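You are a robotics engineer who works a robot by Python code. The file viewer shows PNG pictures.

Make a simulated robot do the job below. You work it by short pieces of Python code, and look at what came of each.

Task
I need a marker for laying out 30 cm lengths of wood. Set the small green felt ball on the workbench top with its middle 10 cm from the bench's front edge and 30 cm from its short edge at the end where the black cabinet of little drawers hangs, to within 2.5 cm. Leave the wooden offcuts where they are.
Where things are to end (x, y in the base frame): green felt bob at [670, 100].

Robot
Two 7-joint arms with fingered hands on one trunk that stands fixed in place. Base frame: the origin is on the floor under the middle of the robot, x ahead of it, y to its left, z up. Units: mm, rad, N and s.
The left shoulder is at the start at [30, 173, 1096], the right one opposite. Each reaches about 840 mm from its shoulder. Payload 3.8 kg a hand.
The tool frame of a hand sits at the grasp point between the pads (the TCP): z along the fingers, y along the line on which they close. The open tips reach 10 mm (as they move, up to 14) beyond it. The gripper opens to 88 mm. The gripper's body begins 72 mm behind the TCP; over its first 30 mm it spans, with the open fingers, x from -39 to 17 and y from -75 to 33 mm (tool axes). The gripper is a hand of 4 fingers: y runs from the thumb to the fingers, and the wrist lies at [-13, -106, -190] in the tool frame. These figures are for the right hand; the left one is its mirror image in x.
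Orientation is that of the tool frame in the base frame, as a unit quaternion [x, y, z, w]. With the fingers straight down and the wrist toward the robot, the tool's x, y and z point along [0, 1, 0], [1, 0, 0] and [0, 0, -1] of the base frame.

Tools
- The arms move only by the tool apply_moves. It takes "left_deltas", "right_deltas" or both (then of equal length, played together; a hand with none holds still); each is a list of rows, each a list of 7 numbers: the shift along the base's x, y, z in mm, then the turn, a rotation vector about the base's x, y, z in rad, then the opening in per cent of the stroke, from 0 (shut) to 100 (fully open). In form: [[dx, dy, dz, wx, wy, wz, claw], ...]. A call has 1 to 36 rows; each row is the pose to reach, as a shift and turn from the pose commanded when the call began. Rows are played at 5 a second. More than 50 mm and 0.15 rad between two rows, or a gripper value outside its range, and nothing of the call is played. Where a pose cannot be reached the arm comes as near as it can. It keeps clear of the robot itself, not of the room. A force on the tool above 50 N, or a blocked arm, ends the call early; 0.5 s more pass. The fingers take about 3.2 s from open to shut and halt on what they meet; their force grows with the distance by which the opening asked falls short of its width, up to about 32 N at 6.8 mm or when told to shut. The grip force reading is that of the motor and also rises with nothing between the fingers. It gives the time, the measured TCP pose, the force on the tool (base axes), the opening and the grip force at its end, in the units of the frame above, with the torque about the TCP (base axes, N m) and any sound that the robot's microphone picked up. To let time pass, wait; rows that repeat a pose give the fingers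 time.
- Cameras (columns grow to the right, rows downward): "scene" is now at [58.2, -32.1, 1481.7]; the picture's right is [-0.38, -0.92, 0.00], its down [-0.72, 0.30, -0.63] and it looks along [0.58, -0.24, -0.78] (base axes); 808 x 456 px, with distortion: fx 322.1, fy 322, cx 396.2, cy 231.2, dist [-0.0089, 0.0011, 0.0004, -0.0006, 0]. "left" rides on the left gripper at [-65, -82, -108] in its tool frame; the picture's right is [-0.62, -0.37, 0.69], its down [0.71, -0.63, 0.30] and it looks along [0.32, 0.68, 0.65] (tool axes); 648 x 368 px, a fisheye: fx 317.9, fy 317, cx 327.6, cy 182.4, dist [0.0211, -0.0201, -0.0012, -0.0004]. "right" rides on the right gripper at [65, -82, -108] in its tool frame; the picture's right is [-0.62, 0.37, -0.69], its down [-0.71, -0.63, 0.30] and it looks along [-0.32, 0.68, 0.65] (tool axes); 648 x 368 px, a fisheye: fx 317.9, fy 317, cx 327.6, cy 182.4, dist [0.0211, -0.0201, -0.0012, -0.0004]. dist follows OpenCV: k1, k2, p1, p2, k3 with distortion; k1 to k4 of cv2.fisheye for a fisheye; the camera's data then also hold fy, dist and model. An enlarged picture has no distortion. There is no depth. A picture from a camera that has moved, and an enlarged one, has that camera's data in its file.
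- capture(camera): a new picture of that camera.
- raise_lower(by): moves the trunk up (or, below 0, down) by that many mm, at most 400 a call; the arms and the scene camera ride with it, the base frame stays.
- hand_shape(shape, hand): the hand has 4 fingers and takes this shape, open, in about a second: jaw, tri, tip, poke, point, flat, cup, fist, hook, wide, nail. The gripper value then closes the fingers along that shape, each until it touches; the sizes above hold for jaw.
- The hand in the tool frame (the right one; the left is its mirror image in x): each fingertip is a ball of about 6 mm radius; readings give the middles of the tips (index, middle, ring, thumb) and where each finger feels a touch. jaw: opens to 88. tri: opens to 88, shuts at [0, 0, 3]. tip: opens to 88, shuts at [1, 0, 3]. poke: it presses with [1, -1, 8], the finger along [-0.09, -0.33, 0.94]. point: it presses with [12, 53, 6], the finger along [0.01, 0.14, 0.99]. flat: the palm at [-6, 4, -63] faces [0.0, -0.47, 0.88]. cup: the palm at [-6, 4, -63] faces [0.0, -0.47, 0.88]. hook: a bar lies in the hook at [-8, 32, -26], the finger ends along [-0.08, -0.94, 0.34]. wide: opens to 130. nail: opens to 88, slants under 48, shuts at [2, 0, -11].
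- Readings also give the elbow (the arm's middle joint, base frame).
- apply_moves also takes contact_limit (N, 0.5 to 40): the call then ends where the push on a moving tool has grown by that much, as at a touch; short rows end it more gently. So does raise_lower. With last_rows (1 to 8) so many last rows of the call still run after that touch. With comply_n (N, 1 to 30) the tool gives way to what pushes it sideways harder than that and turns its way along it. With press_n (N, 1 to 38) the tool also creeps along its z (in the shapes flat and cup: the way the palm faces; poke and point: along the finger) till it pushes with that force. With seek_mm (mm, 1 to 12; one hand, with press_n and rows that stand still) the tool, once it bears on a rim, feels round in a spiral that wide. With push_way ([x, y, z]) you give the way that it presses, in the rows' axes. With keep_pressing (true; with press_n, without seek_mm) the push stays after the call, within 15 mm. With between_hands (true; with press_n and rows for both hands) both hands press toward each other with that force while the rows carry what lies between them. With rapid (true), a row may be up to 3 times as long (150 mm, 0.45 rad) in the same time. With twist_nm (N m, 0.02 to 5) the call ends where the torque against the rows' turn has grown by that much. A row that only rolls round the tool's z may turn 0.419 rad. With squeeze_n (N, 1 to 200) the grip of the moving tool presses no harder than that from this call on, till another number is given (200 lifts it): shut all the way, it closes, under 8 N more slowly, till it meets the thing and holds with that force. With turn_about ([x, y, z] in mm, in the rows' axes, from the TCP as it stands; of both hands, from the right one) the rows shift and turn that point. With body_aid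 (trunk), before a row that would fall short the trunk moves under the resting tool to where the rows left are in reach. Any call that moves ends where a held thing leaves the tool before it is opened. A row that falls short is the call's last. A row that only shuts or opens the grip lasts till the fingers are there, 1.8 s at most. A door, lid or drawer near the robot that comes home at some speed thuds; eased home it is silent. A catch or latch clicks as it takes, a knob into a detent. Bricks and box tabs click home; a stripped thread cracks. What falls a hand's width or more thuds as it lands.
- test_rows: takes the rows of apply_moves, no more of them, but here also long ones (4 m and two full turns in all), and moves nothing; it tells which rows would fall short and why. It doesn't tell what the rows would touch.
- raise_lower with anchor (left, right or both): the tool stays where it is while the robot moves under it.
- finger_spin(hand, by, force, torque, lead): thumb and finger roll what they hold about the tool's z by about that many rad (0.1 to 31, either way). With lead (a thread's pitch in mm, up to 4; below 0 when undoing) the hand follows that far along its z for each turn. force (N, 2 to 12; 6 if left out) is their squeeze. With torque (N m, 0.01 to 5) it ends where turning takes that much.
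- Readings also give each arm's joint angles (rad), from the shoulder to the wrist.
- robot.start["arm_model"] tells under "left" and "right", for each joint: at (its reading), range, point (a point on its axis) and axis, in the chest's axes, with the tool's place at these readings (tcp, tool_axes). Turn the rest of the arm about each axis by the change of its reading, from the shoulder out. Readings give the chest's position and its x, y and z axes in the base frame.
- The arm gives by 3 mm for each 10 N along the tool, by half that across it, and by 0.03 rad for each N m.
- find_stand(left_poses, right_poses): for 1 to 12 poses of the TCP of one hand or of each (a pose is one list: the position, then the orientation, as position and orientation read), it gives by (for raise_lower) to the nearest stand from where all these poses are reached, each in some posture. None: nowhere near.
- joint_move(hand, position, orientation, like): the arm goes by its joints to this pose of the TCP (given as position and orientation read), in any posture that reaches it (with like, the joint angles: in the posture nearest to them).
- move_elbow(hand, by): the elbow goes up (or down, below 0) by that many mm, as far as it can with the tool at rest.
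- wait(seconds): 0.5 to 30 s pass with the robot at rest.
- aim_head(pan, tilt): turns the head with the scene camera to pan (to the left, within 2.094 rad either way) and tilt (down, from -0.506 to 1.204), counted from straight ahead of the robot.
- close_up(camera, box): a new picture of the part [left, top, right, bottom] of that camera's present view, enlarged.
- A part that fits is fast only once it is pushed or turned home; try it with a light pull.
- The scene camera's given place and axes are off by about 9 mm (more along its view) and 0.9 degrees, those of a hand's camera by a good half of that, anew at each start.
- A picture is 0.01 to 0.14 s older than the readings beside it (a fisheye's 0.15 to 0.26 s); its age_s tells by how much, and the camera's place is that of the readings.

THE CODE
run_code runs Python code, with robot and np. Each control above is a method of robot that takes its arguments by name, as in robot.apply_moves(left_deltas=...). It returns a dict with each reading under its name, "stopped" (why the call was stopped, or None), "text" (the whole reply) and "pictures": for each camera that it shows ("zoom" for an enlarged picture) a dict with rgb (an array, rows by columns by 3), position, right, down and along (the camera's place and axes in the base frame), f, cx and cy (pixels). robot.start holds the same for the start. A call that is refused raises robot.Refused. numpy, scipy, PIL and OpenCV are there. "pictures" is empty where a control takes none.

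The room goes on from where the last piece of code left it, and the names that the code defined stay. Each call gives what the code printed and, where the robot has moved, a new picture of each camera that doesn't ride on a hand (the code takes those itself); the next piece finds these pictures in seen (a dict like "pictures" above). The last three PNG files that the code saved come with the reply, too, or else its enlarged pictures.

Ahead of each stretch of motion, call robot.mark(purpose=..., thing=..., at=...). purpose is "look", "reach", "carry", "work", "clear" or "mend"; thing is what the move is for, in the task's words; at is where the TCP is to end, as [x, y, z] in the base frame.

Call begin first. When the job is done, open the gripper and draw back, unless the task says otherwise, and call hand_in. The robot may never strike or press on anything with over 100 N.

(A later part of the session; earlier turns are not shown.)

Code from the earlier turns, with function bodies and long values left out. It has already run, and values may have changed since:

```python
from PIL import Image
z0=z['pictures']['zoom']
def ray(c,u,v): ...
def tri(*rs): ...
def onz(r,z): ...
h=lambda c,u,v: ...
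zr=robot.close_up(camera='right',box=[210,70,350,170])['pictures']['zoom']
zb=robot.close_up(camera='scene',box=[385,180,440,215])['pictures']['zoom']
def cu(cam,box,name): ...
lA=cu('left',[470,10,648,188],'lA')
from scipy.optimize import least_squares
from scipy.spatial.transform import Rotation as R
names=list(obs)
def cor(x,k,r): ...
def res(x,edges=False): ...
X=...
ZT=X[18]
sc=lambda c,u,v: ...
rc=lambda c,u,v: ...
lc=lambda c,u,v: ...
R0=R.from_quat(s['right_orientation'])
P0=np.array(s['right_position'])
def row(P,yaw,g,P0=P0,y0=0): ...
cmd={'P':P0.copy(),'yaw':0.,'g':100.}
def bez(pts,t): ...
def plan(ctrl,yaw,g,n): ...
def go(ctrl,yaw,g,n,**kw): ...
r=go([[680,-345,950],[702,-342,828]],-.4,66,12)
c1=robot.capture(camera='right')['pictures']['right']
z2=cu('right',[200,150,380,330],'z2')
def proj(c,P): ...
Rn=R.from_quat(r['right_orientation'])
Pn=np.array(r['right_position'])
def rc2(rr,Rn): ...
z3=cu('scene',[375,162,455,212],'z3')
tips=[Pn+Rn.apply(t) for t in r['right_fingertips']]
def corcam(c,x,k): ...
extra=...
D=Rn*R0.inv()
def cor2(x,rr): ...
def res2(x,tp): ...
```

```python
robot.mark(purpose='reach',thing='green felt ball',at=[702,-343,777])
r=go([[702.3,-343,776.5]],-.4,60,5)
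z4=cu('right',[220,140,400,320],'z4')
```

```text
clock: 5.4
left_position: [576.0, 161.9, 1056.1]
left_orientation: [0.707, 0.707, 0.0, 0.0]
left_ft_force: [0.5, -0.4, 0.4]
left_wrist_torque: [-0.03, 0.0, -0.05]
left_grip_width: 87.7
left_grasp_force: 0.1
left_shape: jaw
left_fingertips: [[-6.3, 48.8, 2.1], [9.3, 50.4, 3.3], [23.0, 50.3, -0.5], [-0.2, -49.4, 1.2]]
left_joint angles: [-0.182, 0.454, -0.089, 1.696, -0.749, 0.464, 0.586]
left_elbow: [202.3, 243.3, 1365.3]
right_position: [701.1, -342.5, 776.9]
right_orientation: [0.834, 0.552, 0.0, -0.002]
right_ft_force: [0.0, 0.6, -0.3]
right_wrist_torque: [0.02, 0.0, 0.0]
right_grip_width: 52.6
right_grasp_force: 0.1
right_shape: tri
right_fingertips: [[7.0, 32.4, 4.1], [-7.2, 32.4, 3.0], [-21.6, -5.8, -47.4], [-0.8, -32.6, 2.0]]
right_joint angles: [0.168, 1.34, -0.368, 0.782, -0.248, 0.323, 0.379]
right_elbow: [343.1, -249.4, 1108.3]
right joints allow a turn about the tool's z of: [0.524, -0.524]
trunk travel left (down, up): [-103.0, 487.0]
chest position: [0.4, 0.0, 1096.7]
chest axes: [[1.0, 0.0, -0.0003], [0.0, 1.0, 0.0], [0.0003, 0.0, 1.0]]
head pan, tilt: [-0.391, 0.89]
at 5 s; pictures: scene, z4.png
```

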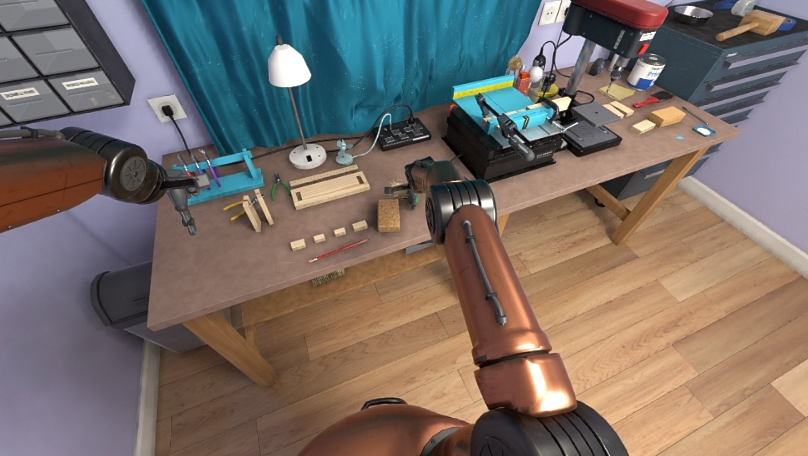

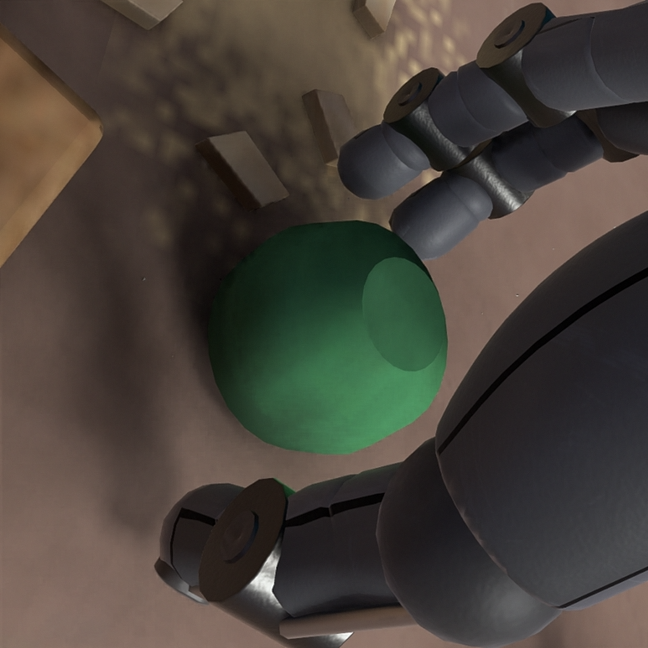

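```python
r=robot.apply_moves(right_deltas=[[0,0,0,0,0,0,0]],squeeze_n=8);print(r['text'])
cmd['g']=0.
z5=cu('right',[220,140,400,320],'z5')
```

```text
clock: 7.3
left_position: [576.1, 161.9, 1056.1]
left_orientation: [0.707, 0.707, 0.0, 0.0]
left_ft_force: [0.1, 1.3, -0.4]
left_mean force: [-0.06, -0.02, 0.15]
left_wrist_torque: [0.0, 0.0, 0.0]
left_grip_width: 87.7
left_grasp_force: 0.1
left_shape: jaw
left_fingertips: [[-6.3, 48.8, 2.1], [9.3, 50.4, 3.3], [23.0, 50.3, -0.5], [-0.2, -49.4, 1.2]]
left_joint angles: [-0.182, 0.454, -0.089, 1.696, -0.749, 0.464, 0.586]
left_elbow: [202.3, 243.3, 1365.3]
right_position: [701.2, -342.6, 776.9]
right_orientation: [0.834, 0.552, 0.0, -0.002]
right_ft_force: [-0.1, -0.4, -0.2]
right_mean force: [-0.18, 0.07, 0.12]
right_wrist_torque: [-0.02, 0.01, -0.02]
right_grip_width: 25.1
right_grasp_force: 8.4
right_shape: tri
right_fingertips: [[6.6, 17.3, 3.3], [-7.5, 18.3, 2.9], [-21.2, -5.9, -49.4], [0.6, -20.6, 2.8]]
right_touch: [[5.9, 13.3, 3.3], [-6.3, 14.0, 1.7], -, [0.6, -15.9, 3.5]]
right_joint angles: [0.168, 1.34, -0.368, 0.782, -0.248, 0.323, 0.379]
right_elbow: [343.1, -249.4, 1108.3]
right joints allow a turn about the tool's z of: [0.524, -0.524]
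trunk travel left (down, up): [-103.0, 487.0]
chest position: [0.4, 0.0, 1096.7]
chest axes: [[1.0, 0.0, -0.0004], [0.0, 1.0, 0.0], [0.0004, 0.0, 1.0]]
head pan, tilt: [-0.391, 0.89]
at 7 s; pictures: scene, z5.png
```

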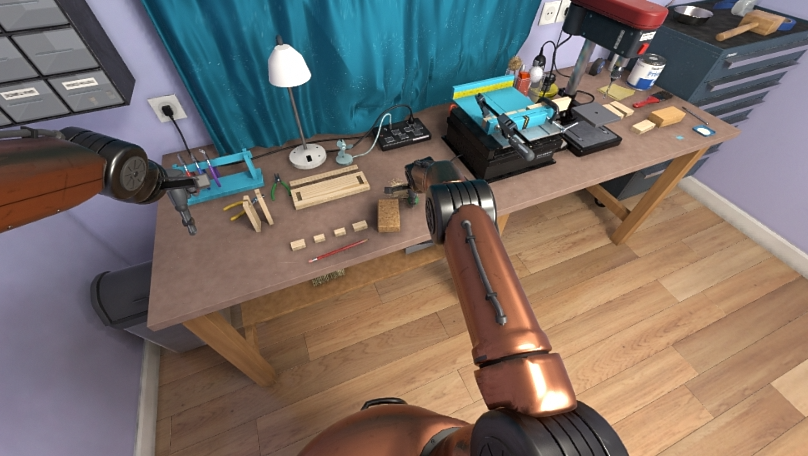

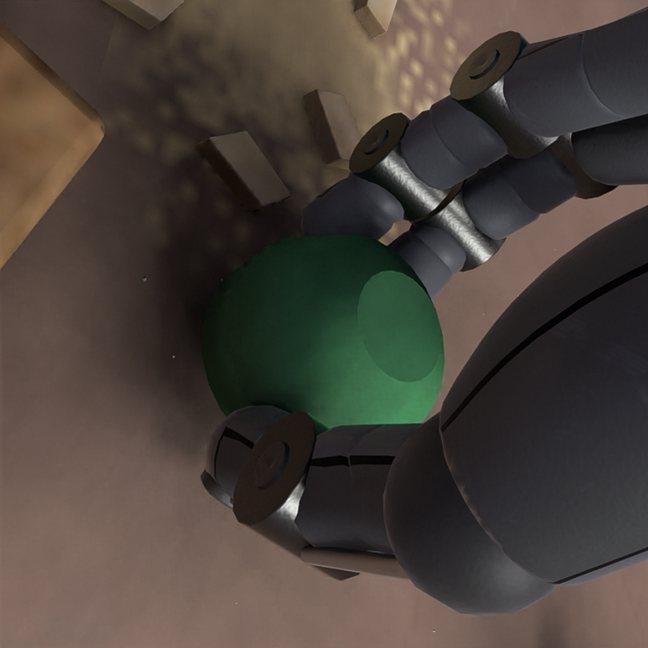

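```python
def plan(ctrl,yaw,g,n):
    ts=np.linspace(0,1,400);C=np.array([bez([cmd['P']]+ctrl,t) for t in ts])
    a=np.r_[0,np.cumsum(np.linalg.norm(np.diff(C,axis=0),axis=1))];a/=a[-1]
    rows=[]
    for i in range(1,n+1):
        t=i/n;e=.5-.5*np.cos(np.pi*t)
        P=bez([cmd['P']]+ctrl,np.interp(e,a,ts))
        rows.append([float(v) for v in list(P-cmd['P'])+[0,0,(yaw-cmd['yaw'])*e,cmd['g']+(g-cmd['g'])*t]])
    return rows
ctrl=[[702,-345,895],[671,101,895],[671.5,100.5,783]]
rows=plan(ctrl,.4,0,19)
print(np.array(rows)[:,:3]+cmd['P'])
t=robot.test_rows(right_deltas=rows);print(t['text'])
if 'every row is in reach' in t['text']:
    robot.mark(purpose='carry',thing='green felt ball',at=[671,100,776])
    r=go(ctrl,.4,0,19)
    z6=cu('right',[220,140,400,320],'z6')
    c2=robot.capture(camera='right')['pictures']['right']
    Image.fromarray(c2['rgb']).resize((1296,736),Image.LANCZOS).save('r2.png')
```

```text
[[ 702.282 -342.928  779.996]
 [ 702.119 -341.129  790.211]
 [ 701.534 -333.521  805.326]
 [ 700.335 -317.122  821.519]
 [ 698.566 -292.44   835.927]
 [ 696.355 -261.238  847.627]
 [ 693.815 -225.16   856.466]
 [ 691.049 -185.66   862.458]
 [ 688.151 -144.115  865.636]
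 [ 685.216 -101.873  866.024]
 [ 682.336  -60.273  863.638]
 [ 679.605  -20.652  858.485]
 [ 677.116   15.646  850.566]
 [ 674.967   47.218  839.887]
 [ 673.264   72.513  826.563]
 [ 672.126   89.798  811.307]
 [ 671.601   98.225  796.638]
 [ 671.495  100.369  786.494]
 [ 671.5    100.5    783.   ]]
every row is in reach
right fingertips at the last pose, as now bent (base frame): [[684.0, 114.0, 781.0], [690.0, 102.0, 781.0], [673.0, 79.0, 834.0], [652.0, 94.0, 782.0]]
clock: 11.4
left_position: [576.0, 162.0, 1056.2]
left_orientation: [0.707, 0.707, 0.0, 0.0]
left_ft_force: [-0.1, -0.3, 1.0]
left_wrist_torque: [0.02, 0.0, 0.02]
left_grip_width: 87.7
left_grasp_force: 0.1
left_shape: jaw
left_fingertips: [[-6.3, 48.8, 2.1], [9.3, 50.4, 3.3], [23.0, 50.3, -0.5], [-0.2, -49.4, 1.2]]
left_joint angles: [-0.182, 0.454, -0.089, 1.696, -0.749, 0.464, 0.586]
left_elbow: [202.3, 243.3, 1365.3]
right_position: [671.3, 100.3, 791.0]
right_orientation: [0.557, 0.831, -0.001, 0.001]
right_ft_force: [-0.4, -0.1, 0.0]
right_wrist_torque: [0.02, 0.0, -0.03]
right_grip_width: 1.5
right_grasp_force: 0.1
right_shape: tri
right_fingertips: [[7.1, 5.8, 4.4], [-7.2, 6.0, 3.2], [-21.1, -6.2, -47.5], [-0.1, -8.8, 3.2]]
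right_joint angles: [-0.361, 1.517, -0.164, 0.771, -0.339, 0.342, 0.192]
right_elbow: [334.5, -65.6, 1116.0]
right joints allow a turn about the tool's z of: [0.698, -0.524]
trunk travel left (down, up): [-103.0, 487.0]
chest position: [0.3, 0.1, 1096.7]
chest axes: [[1.0, 0.0, -0.0003], [0.0, 1.0, -0.0001], [0.0003, 0.0001, 1.0]]
head pan, tilt: [-0.391, 0.89]
heard: thud
stopped in row 18 (right hand): the held thing left the tool; the commanded pose is now the measured one
at 11 s; pictures: scene, z6.png, r2.png
```

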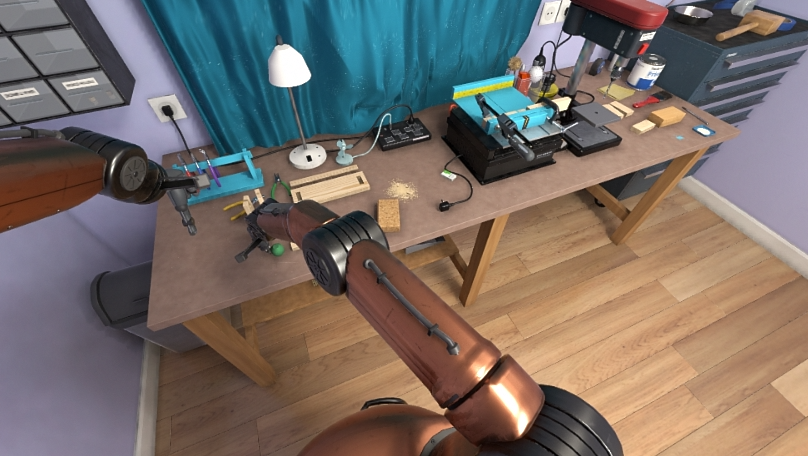

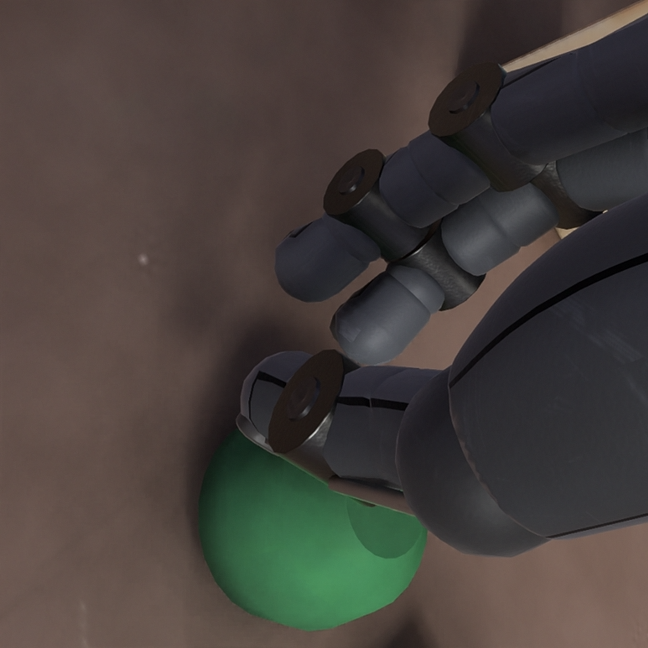

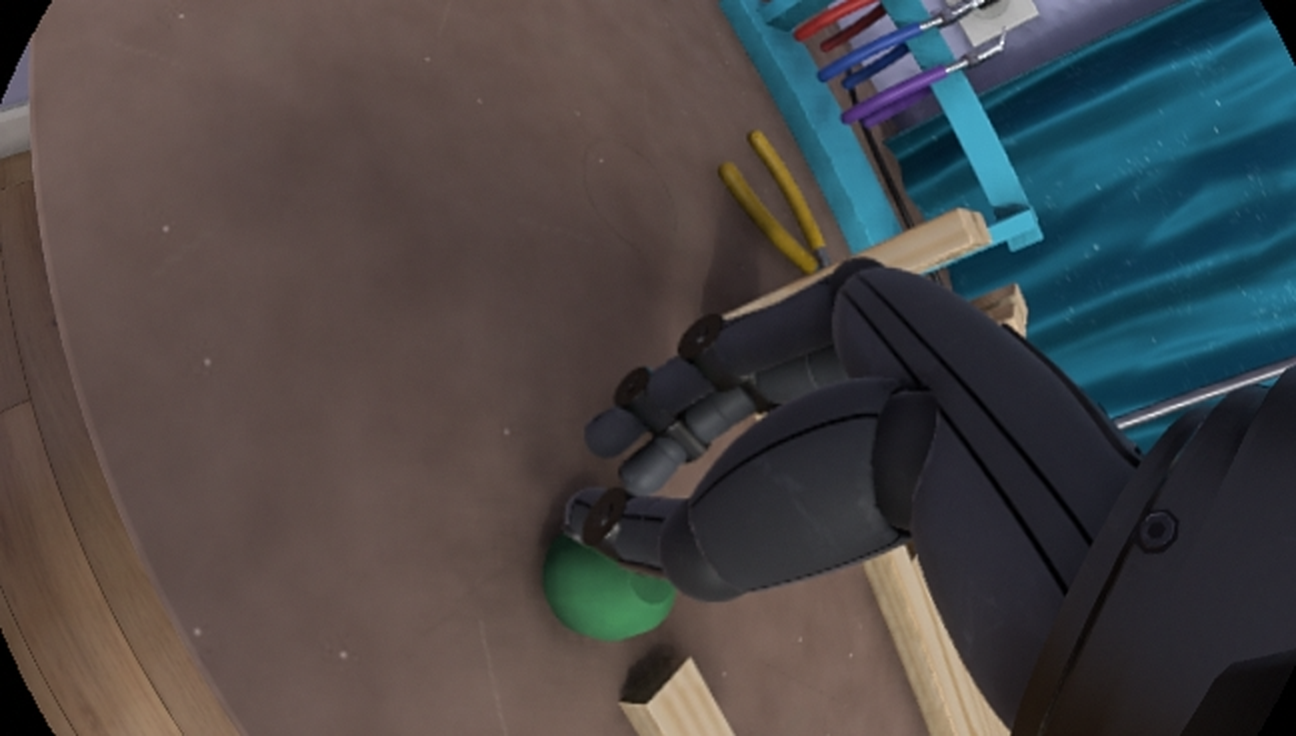

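```python
Rn=R.from_quat(r['right_orientation']);Pn=np.array(r['right_position'])
z7=cu('scene',[235,215,325,271],'z7')
z8=cu('right',[250,228,390,368],'z8')
c3=robot.capture(camera='left')['pictures']['left']
Image.fromarray(c3['rgb']).resize((1296,736),Image.LANCZOS).save('l3.png')
print(onz(rc2(ray(z6,312,517),Rn),773.5),onz(rc2(ray(z6,387,517),Rn),788))
for n in ('b1l','b1r'):
    i=names.index(n);P=X[19+3*i:22+3*i];print(n,P,proj(corcam(z7,X,0),P),proj(z8,P))
print((Rn*R0.inv()).as_rotvec())
```

```text
[663.   76.8 773.5] [663.8  75.  788. ]
b1l [658.811  39.152 758.689] [509.1 292.2] [304.1 549.9]
b1r [658.723   2.782 758.511] [614.9 260. ] [421.1 788.5]
[-0.005  0.001  0.39 ]
at 11 s; pictures: z7.png, z8.png, l3.png
```

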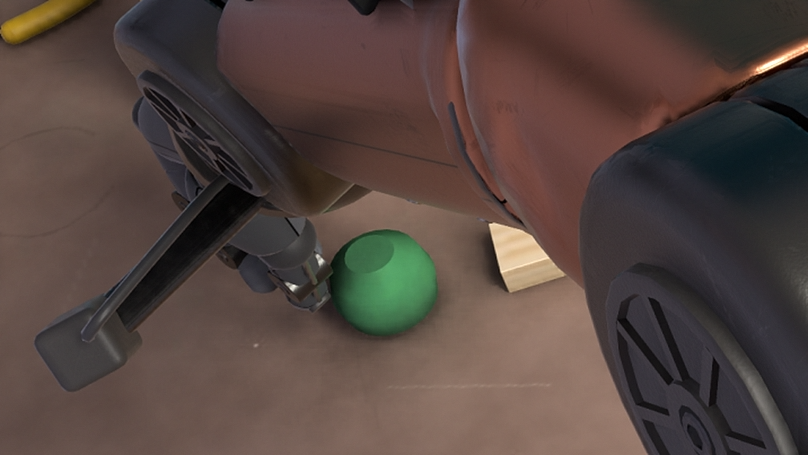

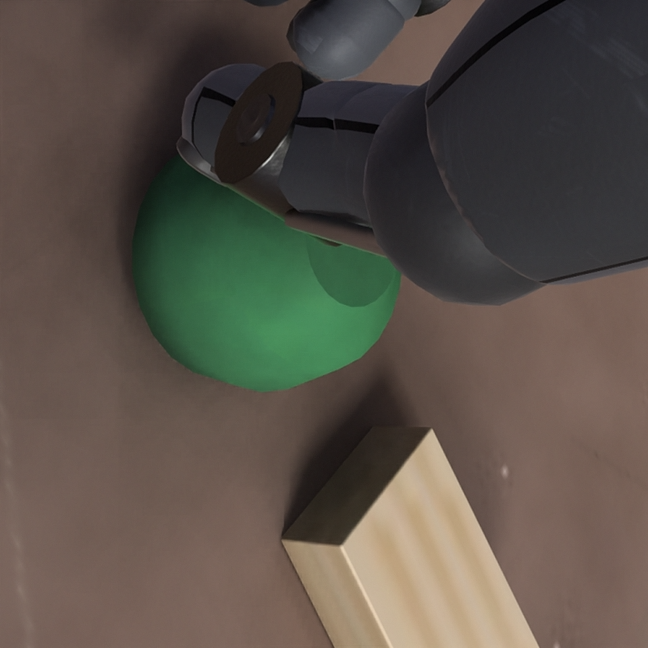

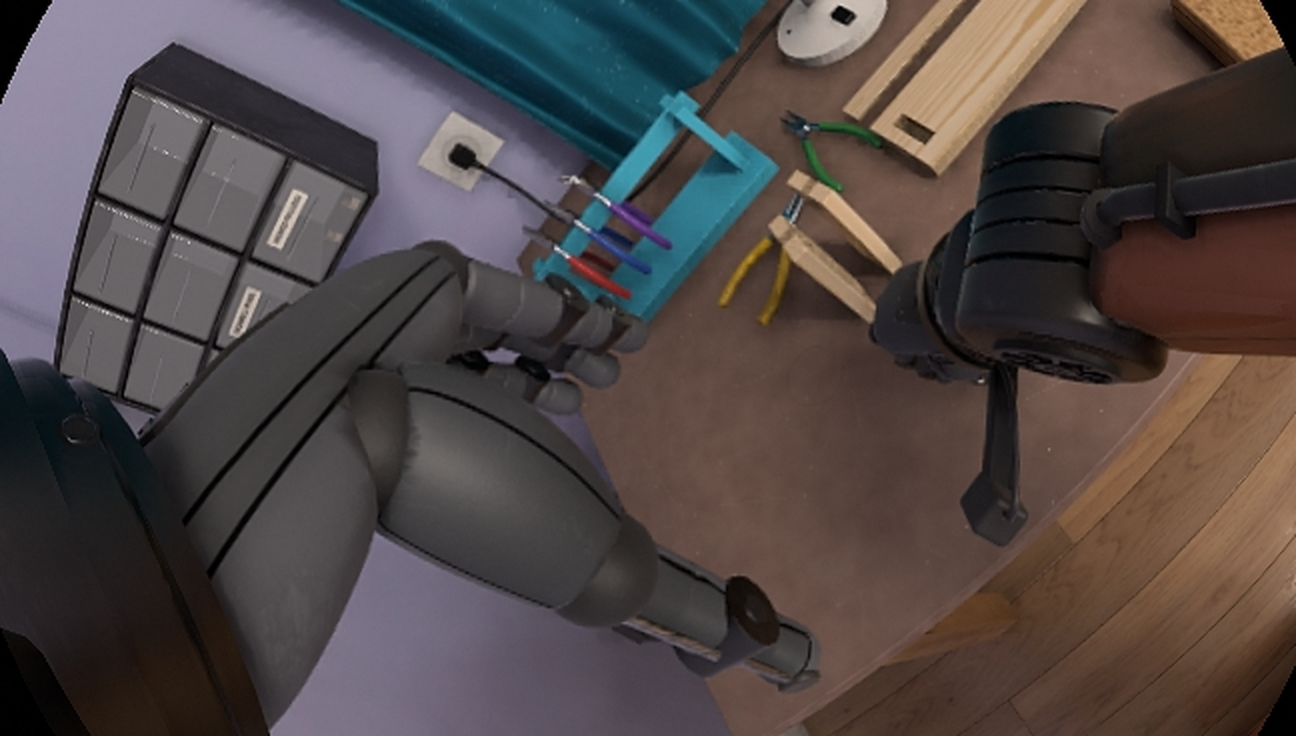

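```python
print(onz(sc(z7,384,283),773),onz(sc(z7,369,254),788),onz(sc(z7,510,293),ZT),onz(rc2(ray(z8,283,540),Rn),ZT),onz(rc2(ray(z8,267,261),Rn),773))
cmd.update(P=Pn.copy(),yaw=.39,g=0.)
robot.mark(purpose='mend',thing='green felt ball',at=[664,75,775])
r=go([[672,101,812],[664.5,75.5,808]],.39,62,10)
z9=cu('right',[210,150,390,330],'z9')
```

```text
[666.9  76.  773. ] [668.   76.3 788. ] [658.3  39.  758.7] [656.4  40.3 758.7] [663.4  76.2 773. ]
clock: 14.0
left_position: [576.0, 162.0, 1056.1]
left_orientation: [0.707, 0.707, 0.0, 0.0]
left_ft_force: [-0.2, -0.1, -0.2]
left_wrist_torque: [0.01, 0.03, 0.0]
left_grip_width: 87.7
left_grasp_force: 0.1
left_shape: jaw
left_fingertips: [[-6.3, 48.8, 2.1], [9.3, 50.4, 3.3], [23.0, 50.3, -0.5], [-0.2, -49.4, 1.2]]
left_joint angles: [-0.182, 0.454, -0.089, 1.696, -0.749, 0.464, 0.586]
left_elbow: [202.3, 243.3, 1365.3]
right_position: [664.9, 76.0, 807.4]
right_orientation: [0.557, 0.83, 0.001, 0.001]
right_ft_force: [0.3, 0.5, 0.4]
right_wrist_torque: [0.01, -0.01, -0.03]
right_grip_width: 54.7
right_grasp_force: 0.1
right_shape: tri
right_fingertips: [[8.2, 32.9, 4.4], [-6.8, 33.1, 2.6], [-21.3, -5.9, -45.8], [-0.3, -33.5, 2.9]]
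right_joint angles: [-0.354, 1.396, -0.175, 0.956, -0.346, 0.269, 0.185]
right_elbow: [336.0, -80.5, 1153.7]
right joints allow a turn about the tool's z of: [0.873, -0.698]
trunk travel left (down, up): [-103.0, 487.0]
chest position: [0.4, 0.1, 1096.7]
chest axes: [[1.0, 0.0, -0.0004], [0.0, 1.0, -0.0001], [0.0004, 0.0001, 1.0]]
head pan, tilt: [-0.391, 0.89]
at 14 s; pictures: scene, z9.png
```

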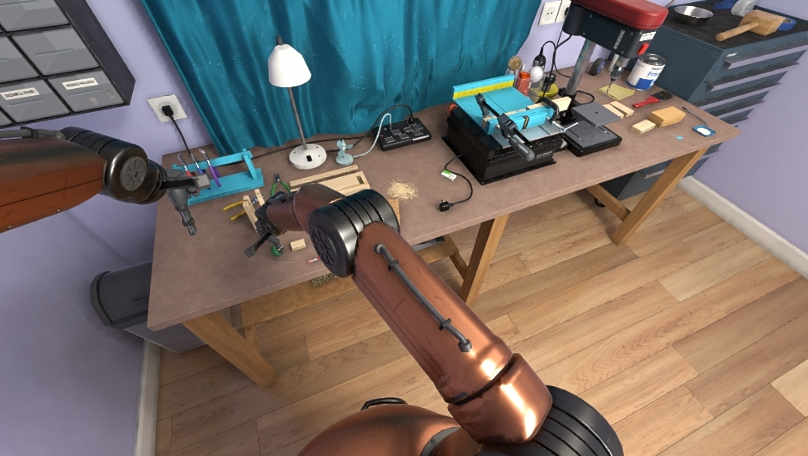

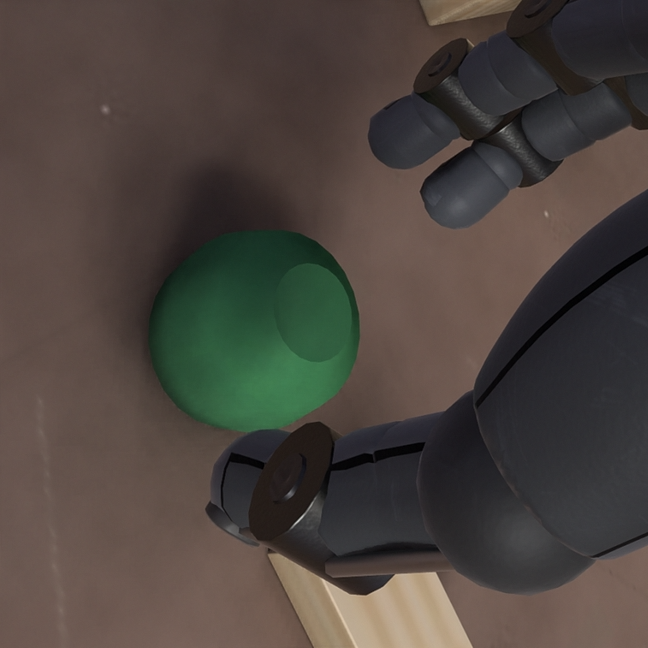

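```python
Rn=R.from_quat(r['right_orientation']);Pn=np.array(r['right_position'])
Rg=R.from_quat([0.834,0.552,0,-0.002])
a=onz(rc2(ray(z9,314,312),Rn),788);b=onz(rc2(ray(z9,254,330),Rn),773)
a0=onz(rc2(ray(z5,400,326),Rg),788)
off=Rg.inv().apply(a0-np.array([701.2,-342.6,776.9]))
print(a,b,'held offset before',off)
T=a-Rn.apply(off);print(T)
assert np.linalg.norm(T[:2]-[665,76])<5
robot.mark(purpose='mend',thing='green felt ball',at=[float(T[0]),float(T[1]),775])
r=go([[T[0],T[1],774.5]],.39,62,4,contact_limit=None) if False else go([[T[0],T[1],774.5]],.39,62,4)
r=robot.apply_moves(right_deltas=[[0,0,0,0,0,0,0]],squeeze_n=8);print(r['text'][r['text'].find('right_position'):])
cmd['g']=0.
z10=cu('right',[220,140,400,320],'z10')
```

```text
[665.5  76.3 788. ] [664.4  76.5 773. ] held offset before [  0.897  -1.82  -11.092]
[667.555  76.165 776.914]
clock: 15.2
left_position: [576.0, 162.0, 1056.1]
left_orientation: [0.707, 0.707, 0.0, 0.0]
left_ft_force: [-0.4, 0.0, 0.2]
left_wrist_torque: [-0.05, 0.0, 0.02]
left_grip_width: 87.7
left_grasp_force: 0.0
left_shape: jaw
left_fingertips: [[-6.3, 48.8, 2.1], [9.3, 50.4, 3.3], [23.0, 50.3, -0.5], [-0.2, -49.4, 1.2]]
left_joint angles: [-0.182, 0.454, -0.089, 1.696, -0.749, 0.464, 0.586]
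left_elbow: [202.3, 243.3, 1365.3]
right_position: [666.6, 77.6, 775.2]
right_orientation: [0.557, 0.83, 0.001, 0.001]
right_ft_force: [0.6, 0.5, -0.8]
right_wrist_torque: [0.01, -0.01, 0.01]
right_grip_width: 55.1
right_grasp_force: 0.0
right_shape: tri
right_fingertips: [[8.2, 32.9, 4.4], [-6.8, 33.1, 2.6], [-21.3, -5.9, -45.8], [0.3, -34.1, 2.7]]
right_joint angles: [-0.326, 1.492, -0.168, 0.862, -0.346, 0.264, 0.175]
right_elbow: [339.7, -76.9, 1120.1]
right joints allow a turn about the tool's z of: [0.873, -0.524]
trunk travel left (down, up): [-103.0, 487.0]
chest position: [0.4, 0.1, 1096.7]
chest axes: [[1.0, 0.0, -0.0003], [0.0, 1.0, -0.0001], [0.0003, 0.0001, 1.0]]
head pan, tilt: [-0.391, 0.89]
right_position: [666.6, 77.6, 775.1]
right_orientation: [0.557, 0.83, 0.001, 0.001]
right_ft_force: [0.2, -0.1, 0.0]
right_mean force: [-0.11, 0.1, 0.24]
right_wrist_torque: [0.0, 0.0, 0.01]
right_grip_width: 26.3
right_grasp_force: 5.5
right_shape: tri
right_fingertips: [[7.8, 16.1, 2.8], [-7.5, 18.4, 3.2], [-21.0, -6.0, -50.5], [0.3, -21.2, 2.0]]
right_touch: [[5.6, 11.8, 1.7], [-4.9, 14.1, 1.8], -, [0.4, -15.9, 0.5]]
right_joint angles: [-0.326, 1.492, -0.169, 0.862, -0.346, 0.262, 0.175]
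right_elbow: [339.7, -76.9, 1120.1]
right joints allow a turn about the tool's z of: [0.873, -0.524]
trunk travel left (down, up): [-103.0, 487.0]
chest position: [0.4, 0.1, 1096.7]
chest axes: [[1.0, 0.0, -0.0004], [0.0, 1.0, -0.0001], [0.0004, 0.0001, 1.0]]
head pan, tilt: [-0.391, 0.89]
at 17 s; pictures: scene, z10.png
```

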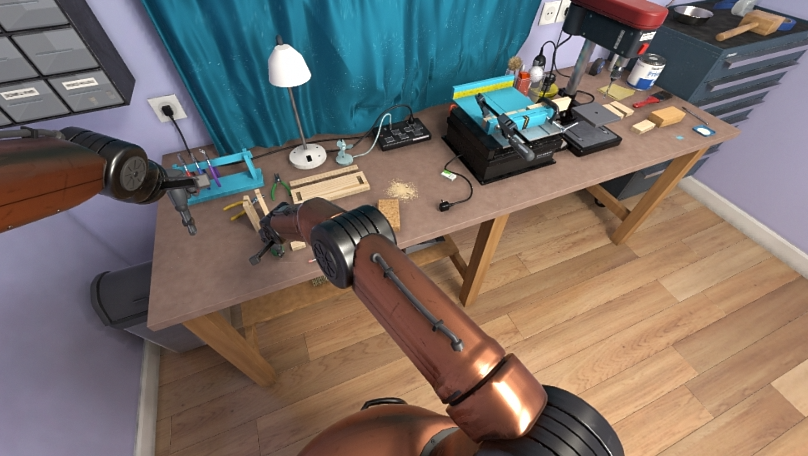

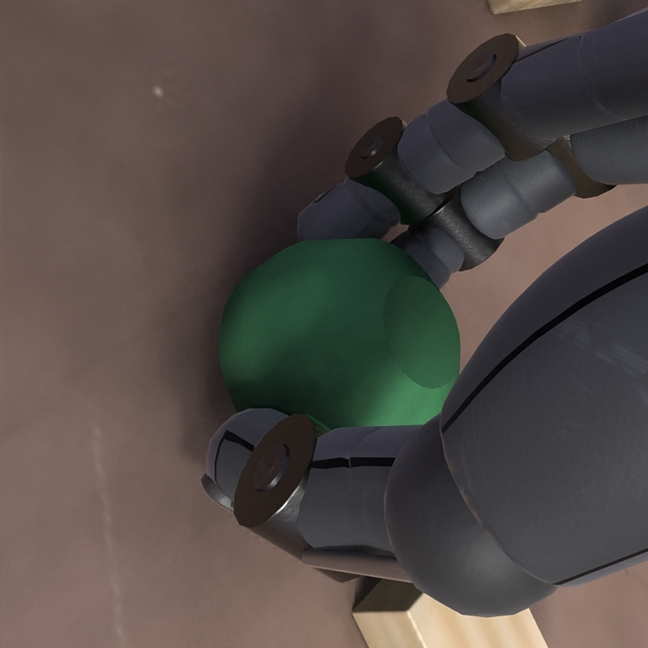

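```python
A=cmd['P'].copy();B=A+[5,23.3,0]
robot.mark(purpose='carry',thing='green felt ball',at=[672,101,775])
r=go([A+[0,0,12],B+[0,0,12],B],.39,0,7)
z11=cu('right',[220,140,400,320],'z11')
```

```text
clock: 19.2
left_position: [576.1, 162.0, 1056.1]
left_orientation: [0.707, 0.707, 0.0, 0.0]
left_ft_force: [-0.6, -0.4, 0.3]
left_wrist_torque: [-0.02, 0.0, -0.01]
left_grip_width: 87.7
left_grasp_force: 0.1
left_shape: jaw
left_fingertips: [[-6.3, 48.8, 2.1], [9.3, 50.4, 3.3], [23.0, 50.3, -0.5], [-0.2, -49.4, 1.2]]
left_joint angles: [-0.182, 0.454, -0.089, 1.696, -0.749, 0.464, 0.586]
left_elbow: [202.3, 243.3, 1365.3]
right_position: [671.2, 99.3, 774.1]
right_orientation: [0.557, 0.83, 0.001, 0.001]
right_ft_force: [0.6, -0.3, -0.5]
right_wrist_torque: [0.02, 0.01, 0.0]
right_grip_width: 25.3
right_grasp_force: 5.4
right_shape: tri
right_fingertips: [[7.8, 16.1, 2.8], [-8.1, 17.0, 3.4], [-21.5, -3.6, -53.6], [0.3, -21.2, 2.0]]
right_touch: [[6.2, 12.8, 1.8], [-6.1, 13.5, 2.1], -, [-0.3, -16.0, 2.5]]
right_joint angles: [-0.346, 1.564, -0.161, 0.724, -0.337, 0.339, 0.18]
right_elbow: [337.5, -66.4, 1104.1]
right joints allow a turn about the tool's z of: [0.698, -0.349]
trunk travel left (down, up): [-103.0, 487.0]
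chest position: [0.4, 0.1, 1096.7]
chest axes: [[1.0, 0.0, -0.0004], [0.0, 1.0, -0.0001], [0.0004, 0.0001, 1.0]]
head pan, tilt: [-0.391, 0.89]
at 19 s; pictures: scene, z11.png
```

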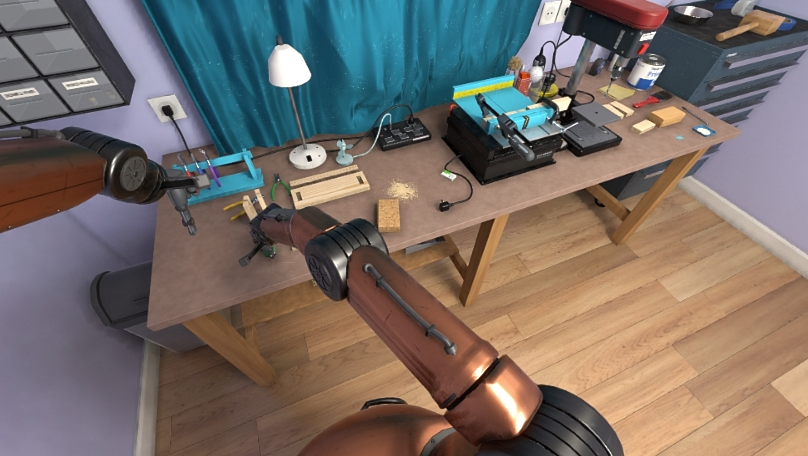

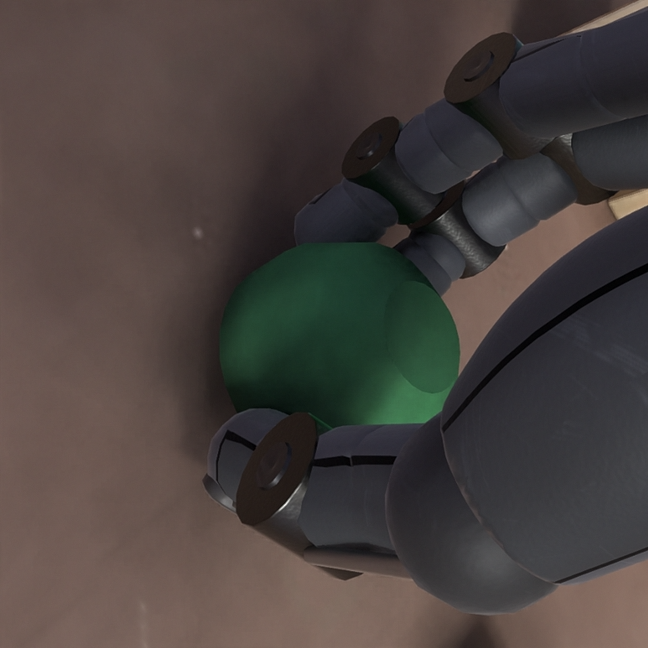

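```python
robot.mark(purpose='clear',thing='green felt ball',at=[560,-150,920])
r=robot.apply_moves(right_deltas=[[0,0,0,0,0,0,62]]);print(r['right_grip_width'],r['stopped'],r.get('right_touch'))
cmd['g']=62.
assert r['right_grip_width']>48
A=cmd['P'].copy()
r=go([A+[0,0,85],[650,60,895],[560,-150,920]],0.0,100,14)
z12=cu('scene',[235,215,325,271],'z12')
sB=cu('scene',[130,150,430,345],'sB')
z13=cu('left',[430,110,570,250],'z13')
```

```text
54.7 None None
clock: 23.7
left_position: [576.0, 162.0, 1056.1]
left_orientation: [0.707, 0.707, 0.0, 0.0]
left_ft_force: [0.4, 0.6, -0.4]
left_wrist_torque: [0.01, 0.03, 0.01]
left_grip_width: 87.7
left_grasp_force: 0.1
left_shape: jaw
left_fingertips: [[-6.3, 48.8, 2.1], [9.3, 50.4, 3.3], [23.0, 50.3, -0.5], [-0.2, -49.4, 1.2]]
left_joint angles: [-0.182, 0.454, -0.089, 1.696, -0.749, 0.464, 0.586]
left_elbow: [202.3, 243.3, 1365.3]
right_position: [559.3, -149.1, 922.1]
right_orientation: [0.709, 0.705, 0.0, 0.001]
right_ft_force: [-0.6, -0.4, 1.2]
right_wrist_torque: [0.0, 0.04, -0.02]
right_grip_width: 82.3
right_grasp_force: 0.1
right_shape: tri
right_fingertips: [[6.9, 45.8, 3.4], [-6.3, 49.6, 2.8], [-21.4, -6.1, -46.8], [-0.9, -51.3, 1.6]]
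right_joint angles: [-0.485, 0.738, -0.586, 1.88, -0.321, -0.026, 0.363]
right_elbow: [249.2, -159.1, 1332.8]
right joints allow a turn about the tool's z of: [2.618, -2.443]
trunk travel left (down, up): [-103.0, 487.0]
chest position: [0.3, 0.1, 1096.7]
chest axes: [[1.0, 0.0, -0.0003], [0.0, 1.0, -0.0001], [0.0003, 0.0001, 1.0]]
head pan, tilt: [-0.391, 0.89]
at 24 s; pictures: scene, z12.png, sB.png, z13.png
```

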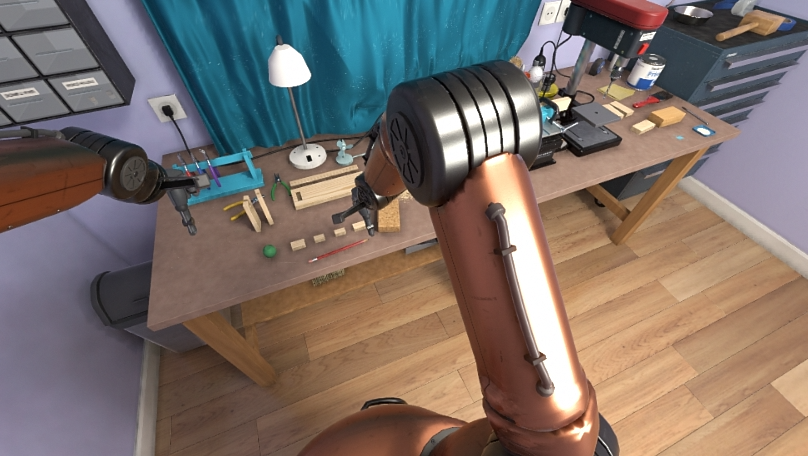

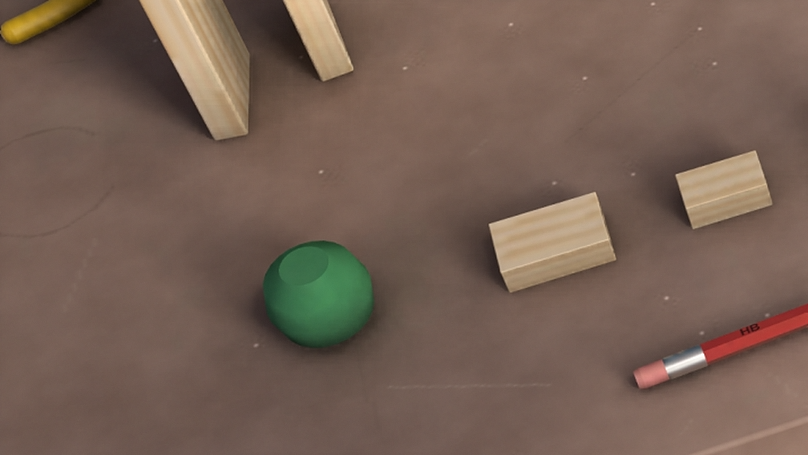

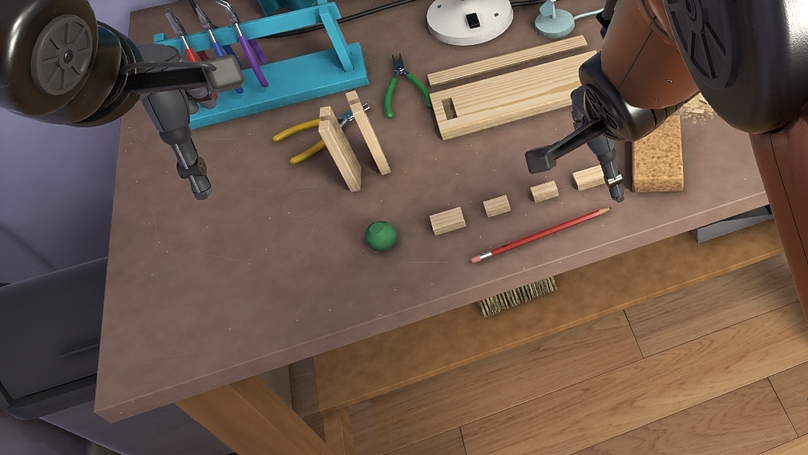

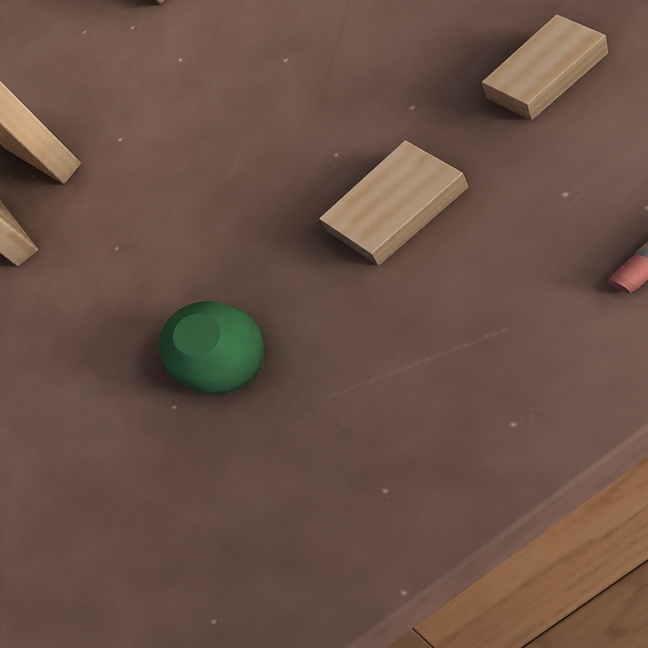

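```python
b1=onz(sc(z12,318,294),773);b2=onz(lc(z13,212,347),773);cn=onz(sc(sB,95,411),ZT)
print(b1,b2,cn,'from front',b1[0]-cn[0],'from end',cn[1]-b1[1])
```

```text
[670.7  97.2 773. ] [669.5  96.9 773. ] [570.8 399.4 758.7] from front 99.90000000000009 from end 302.2
at 24 s; pictures: none, as the robot has not moved
```

Request:
hand_in()

```text
Handed in.
```

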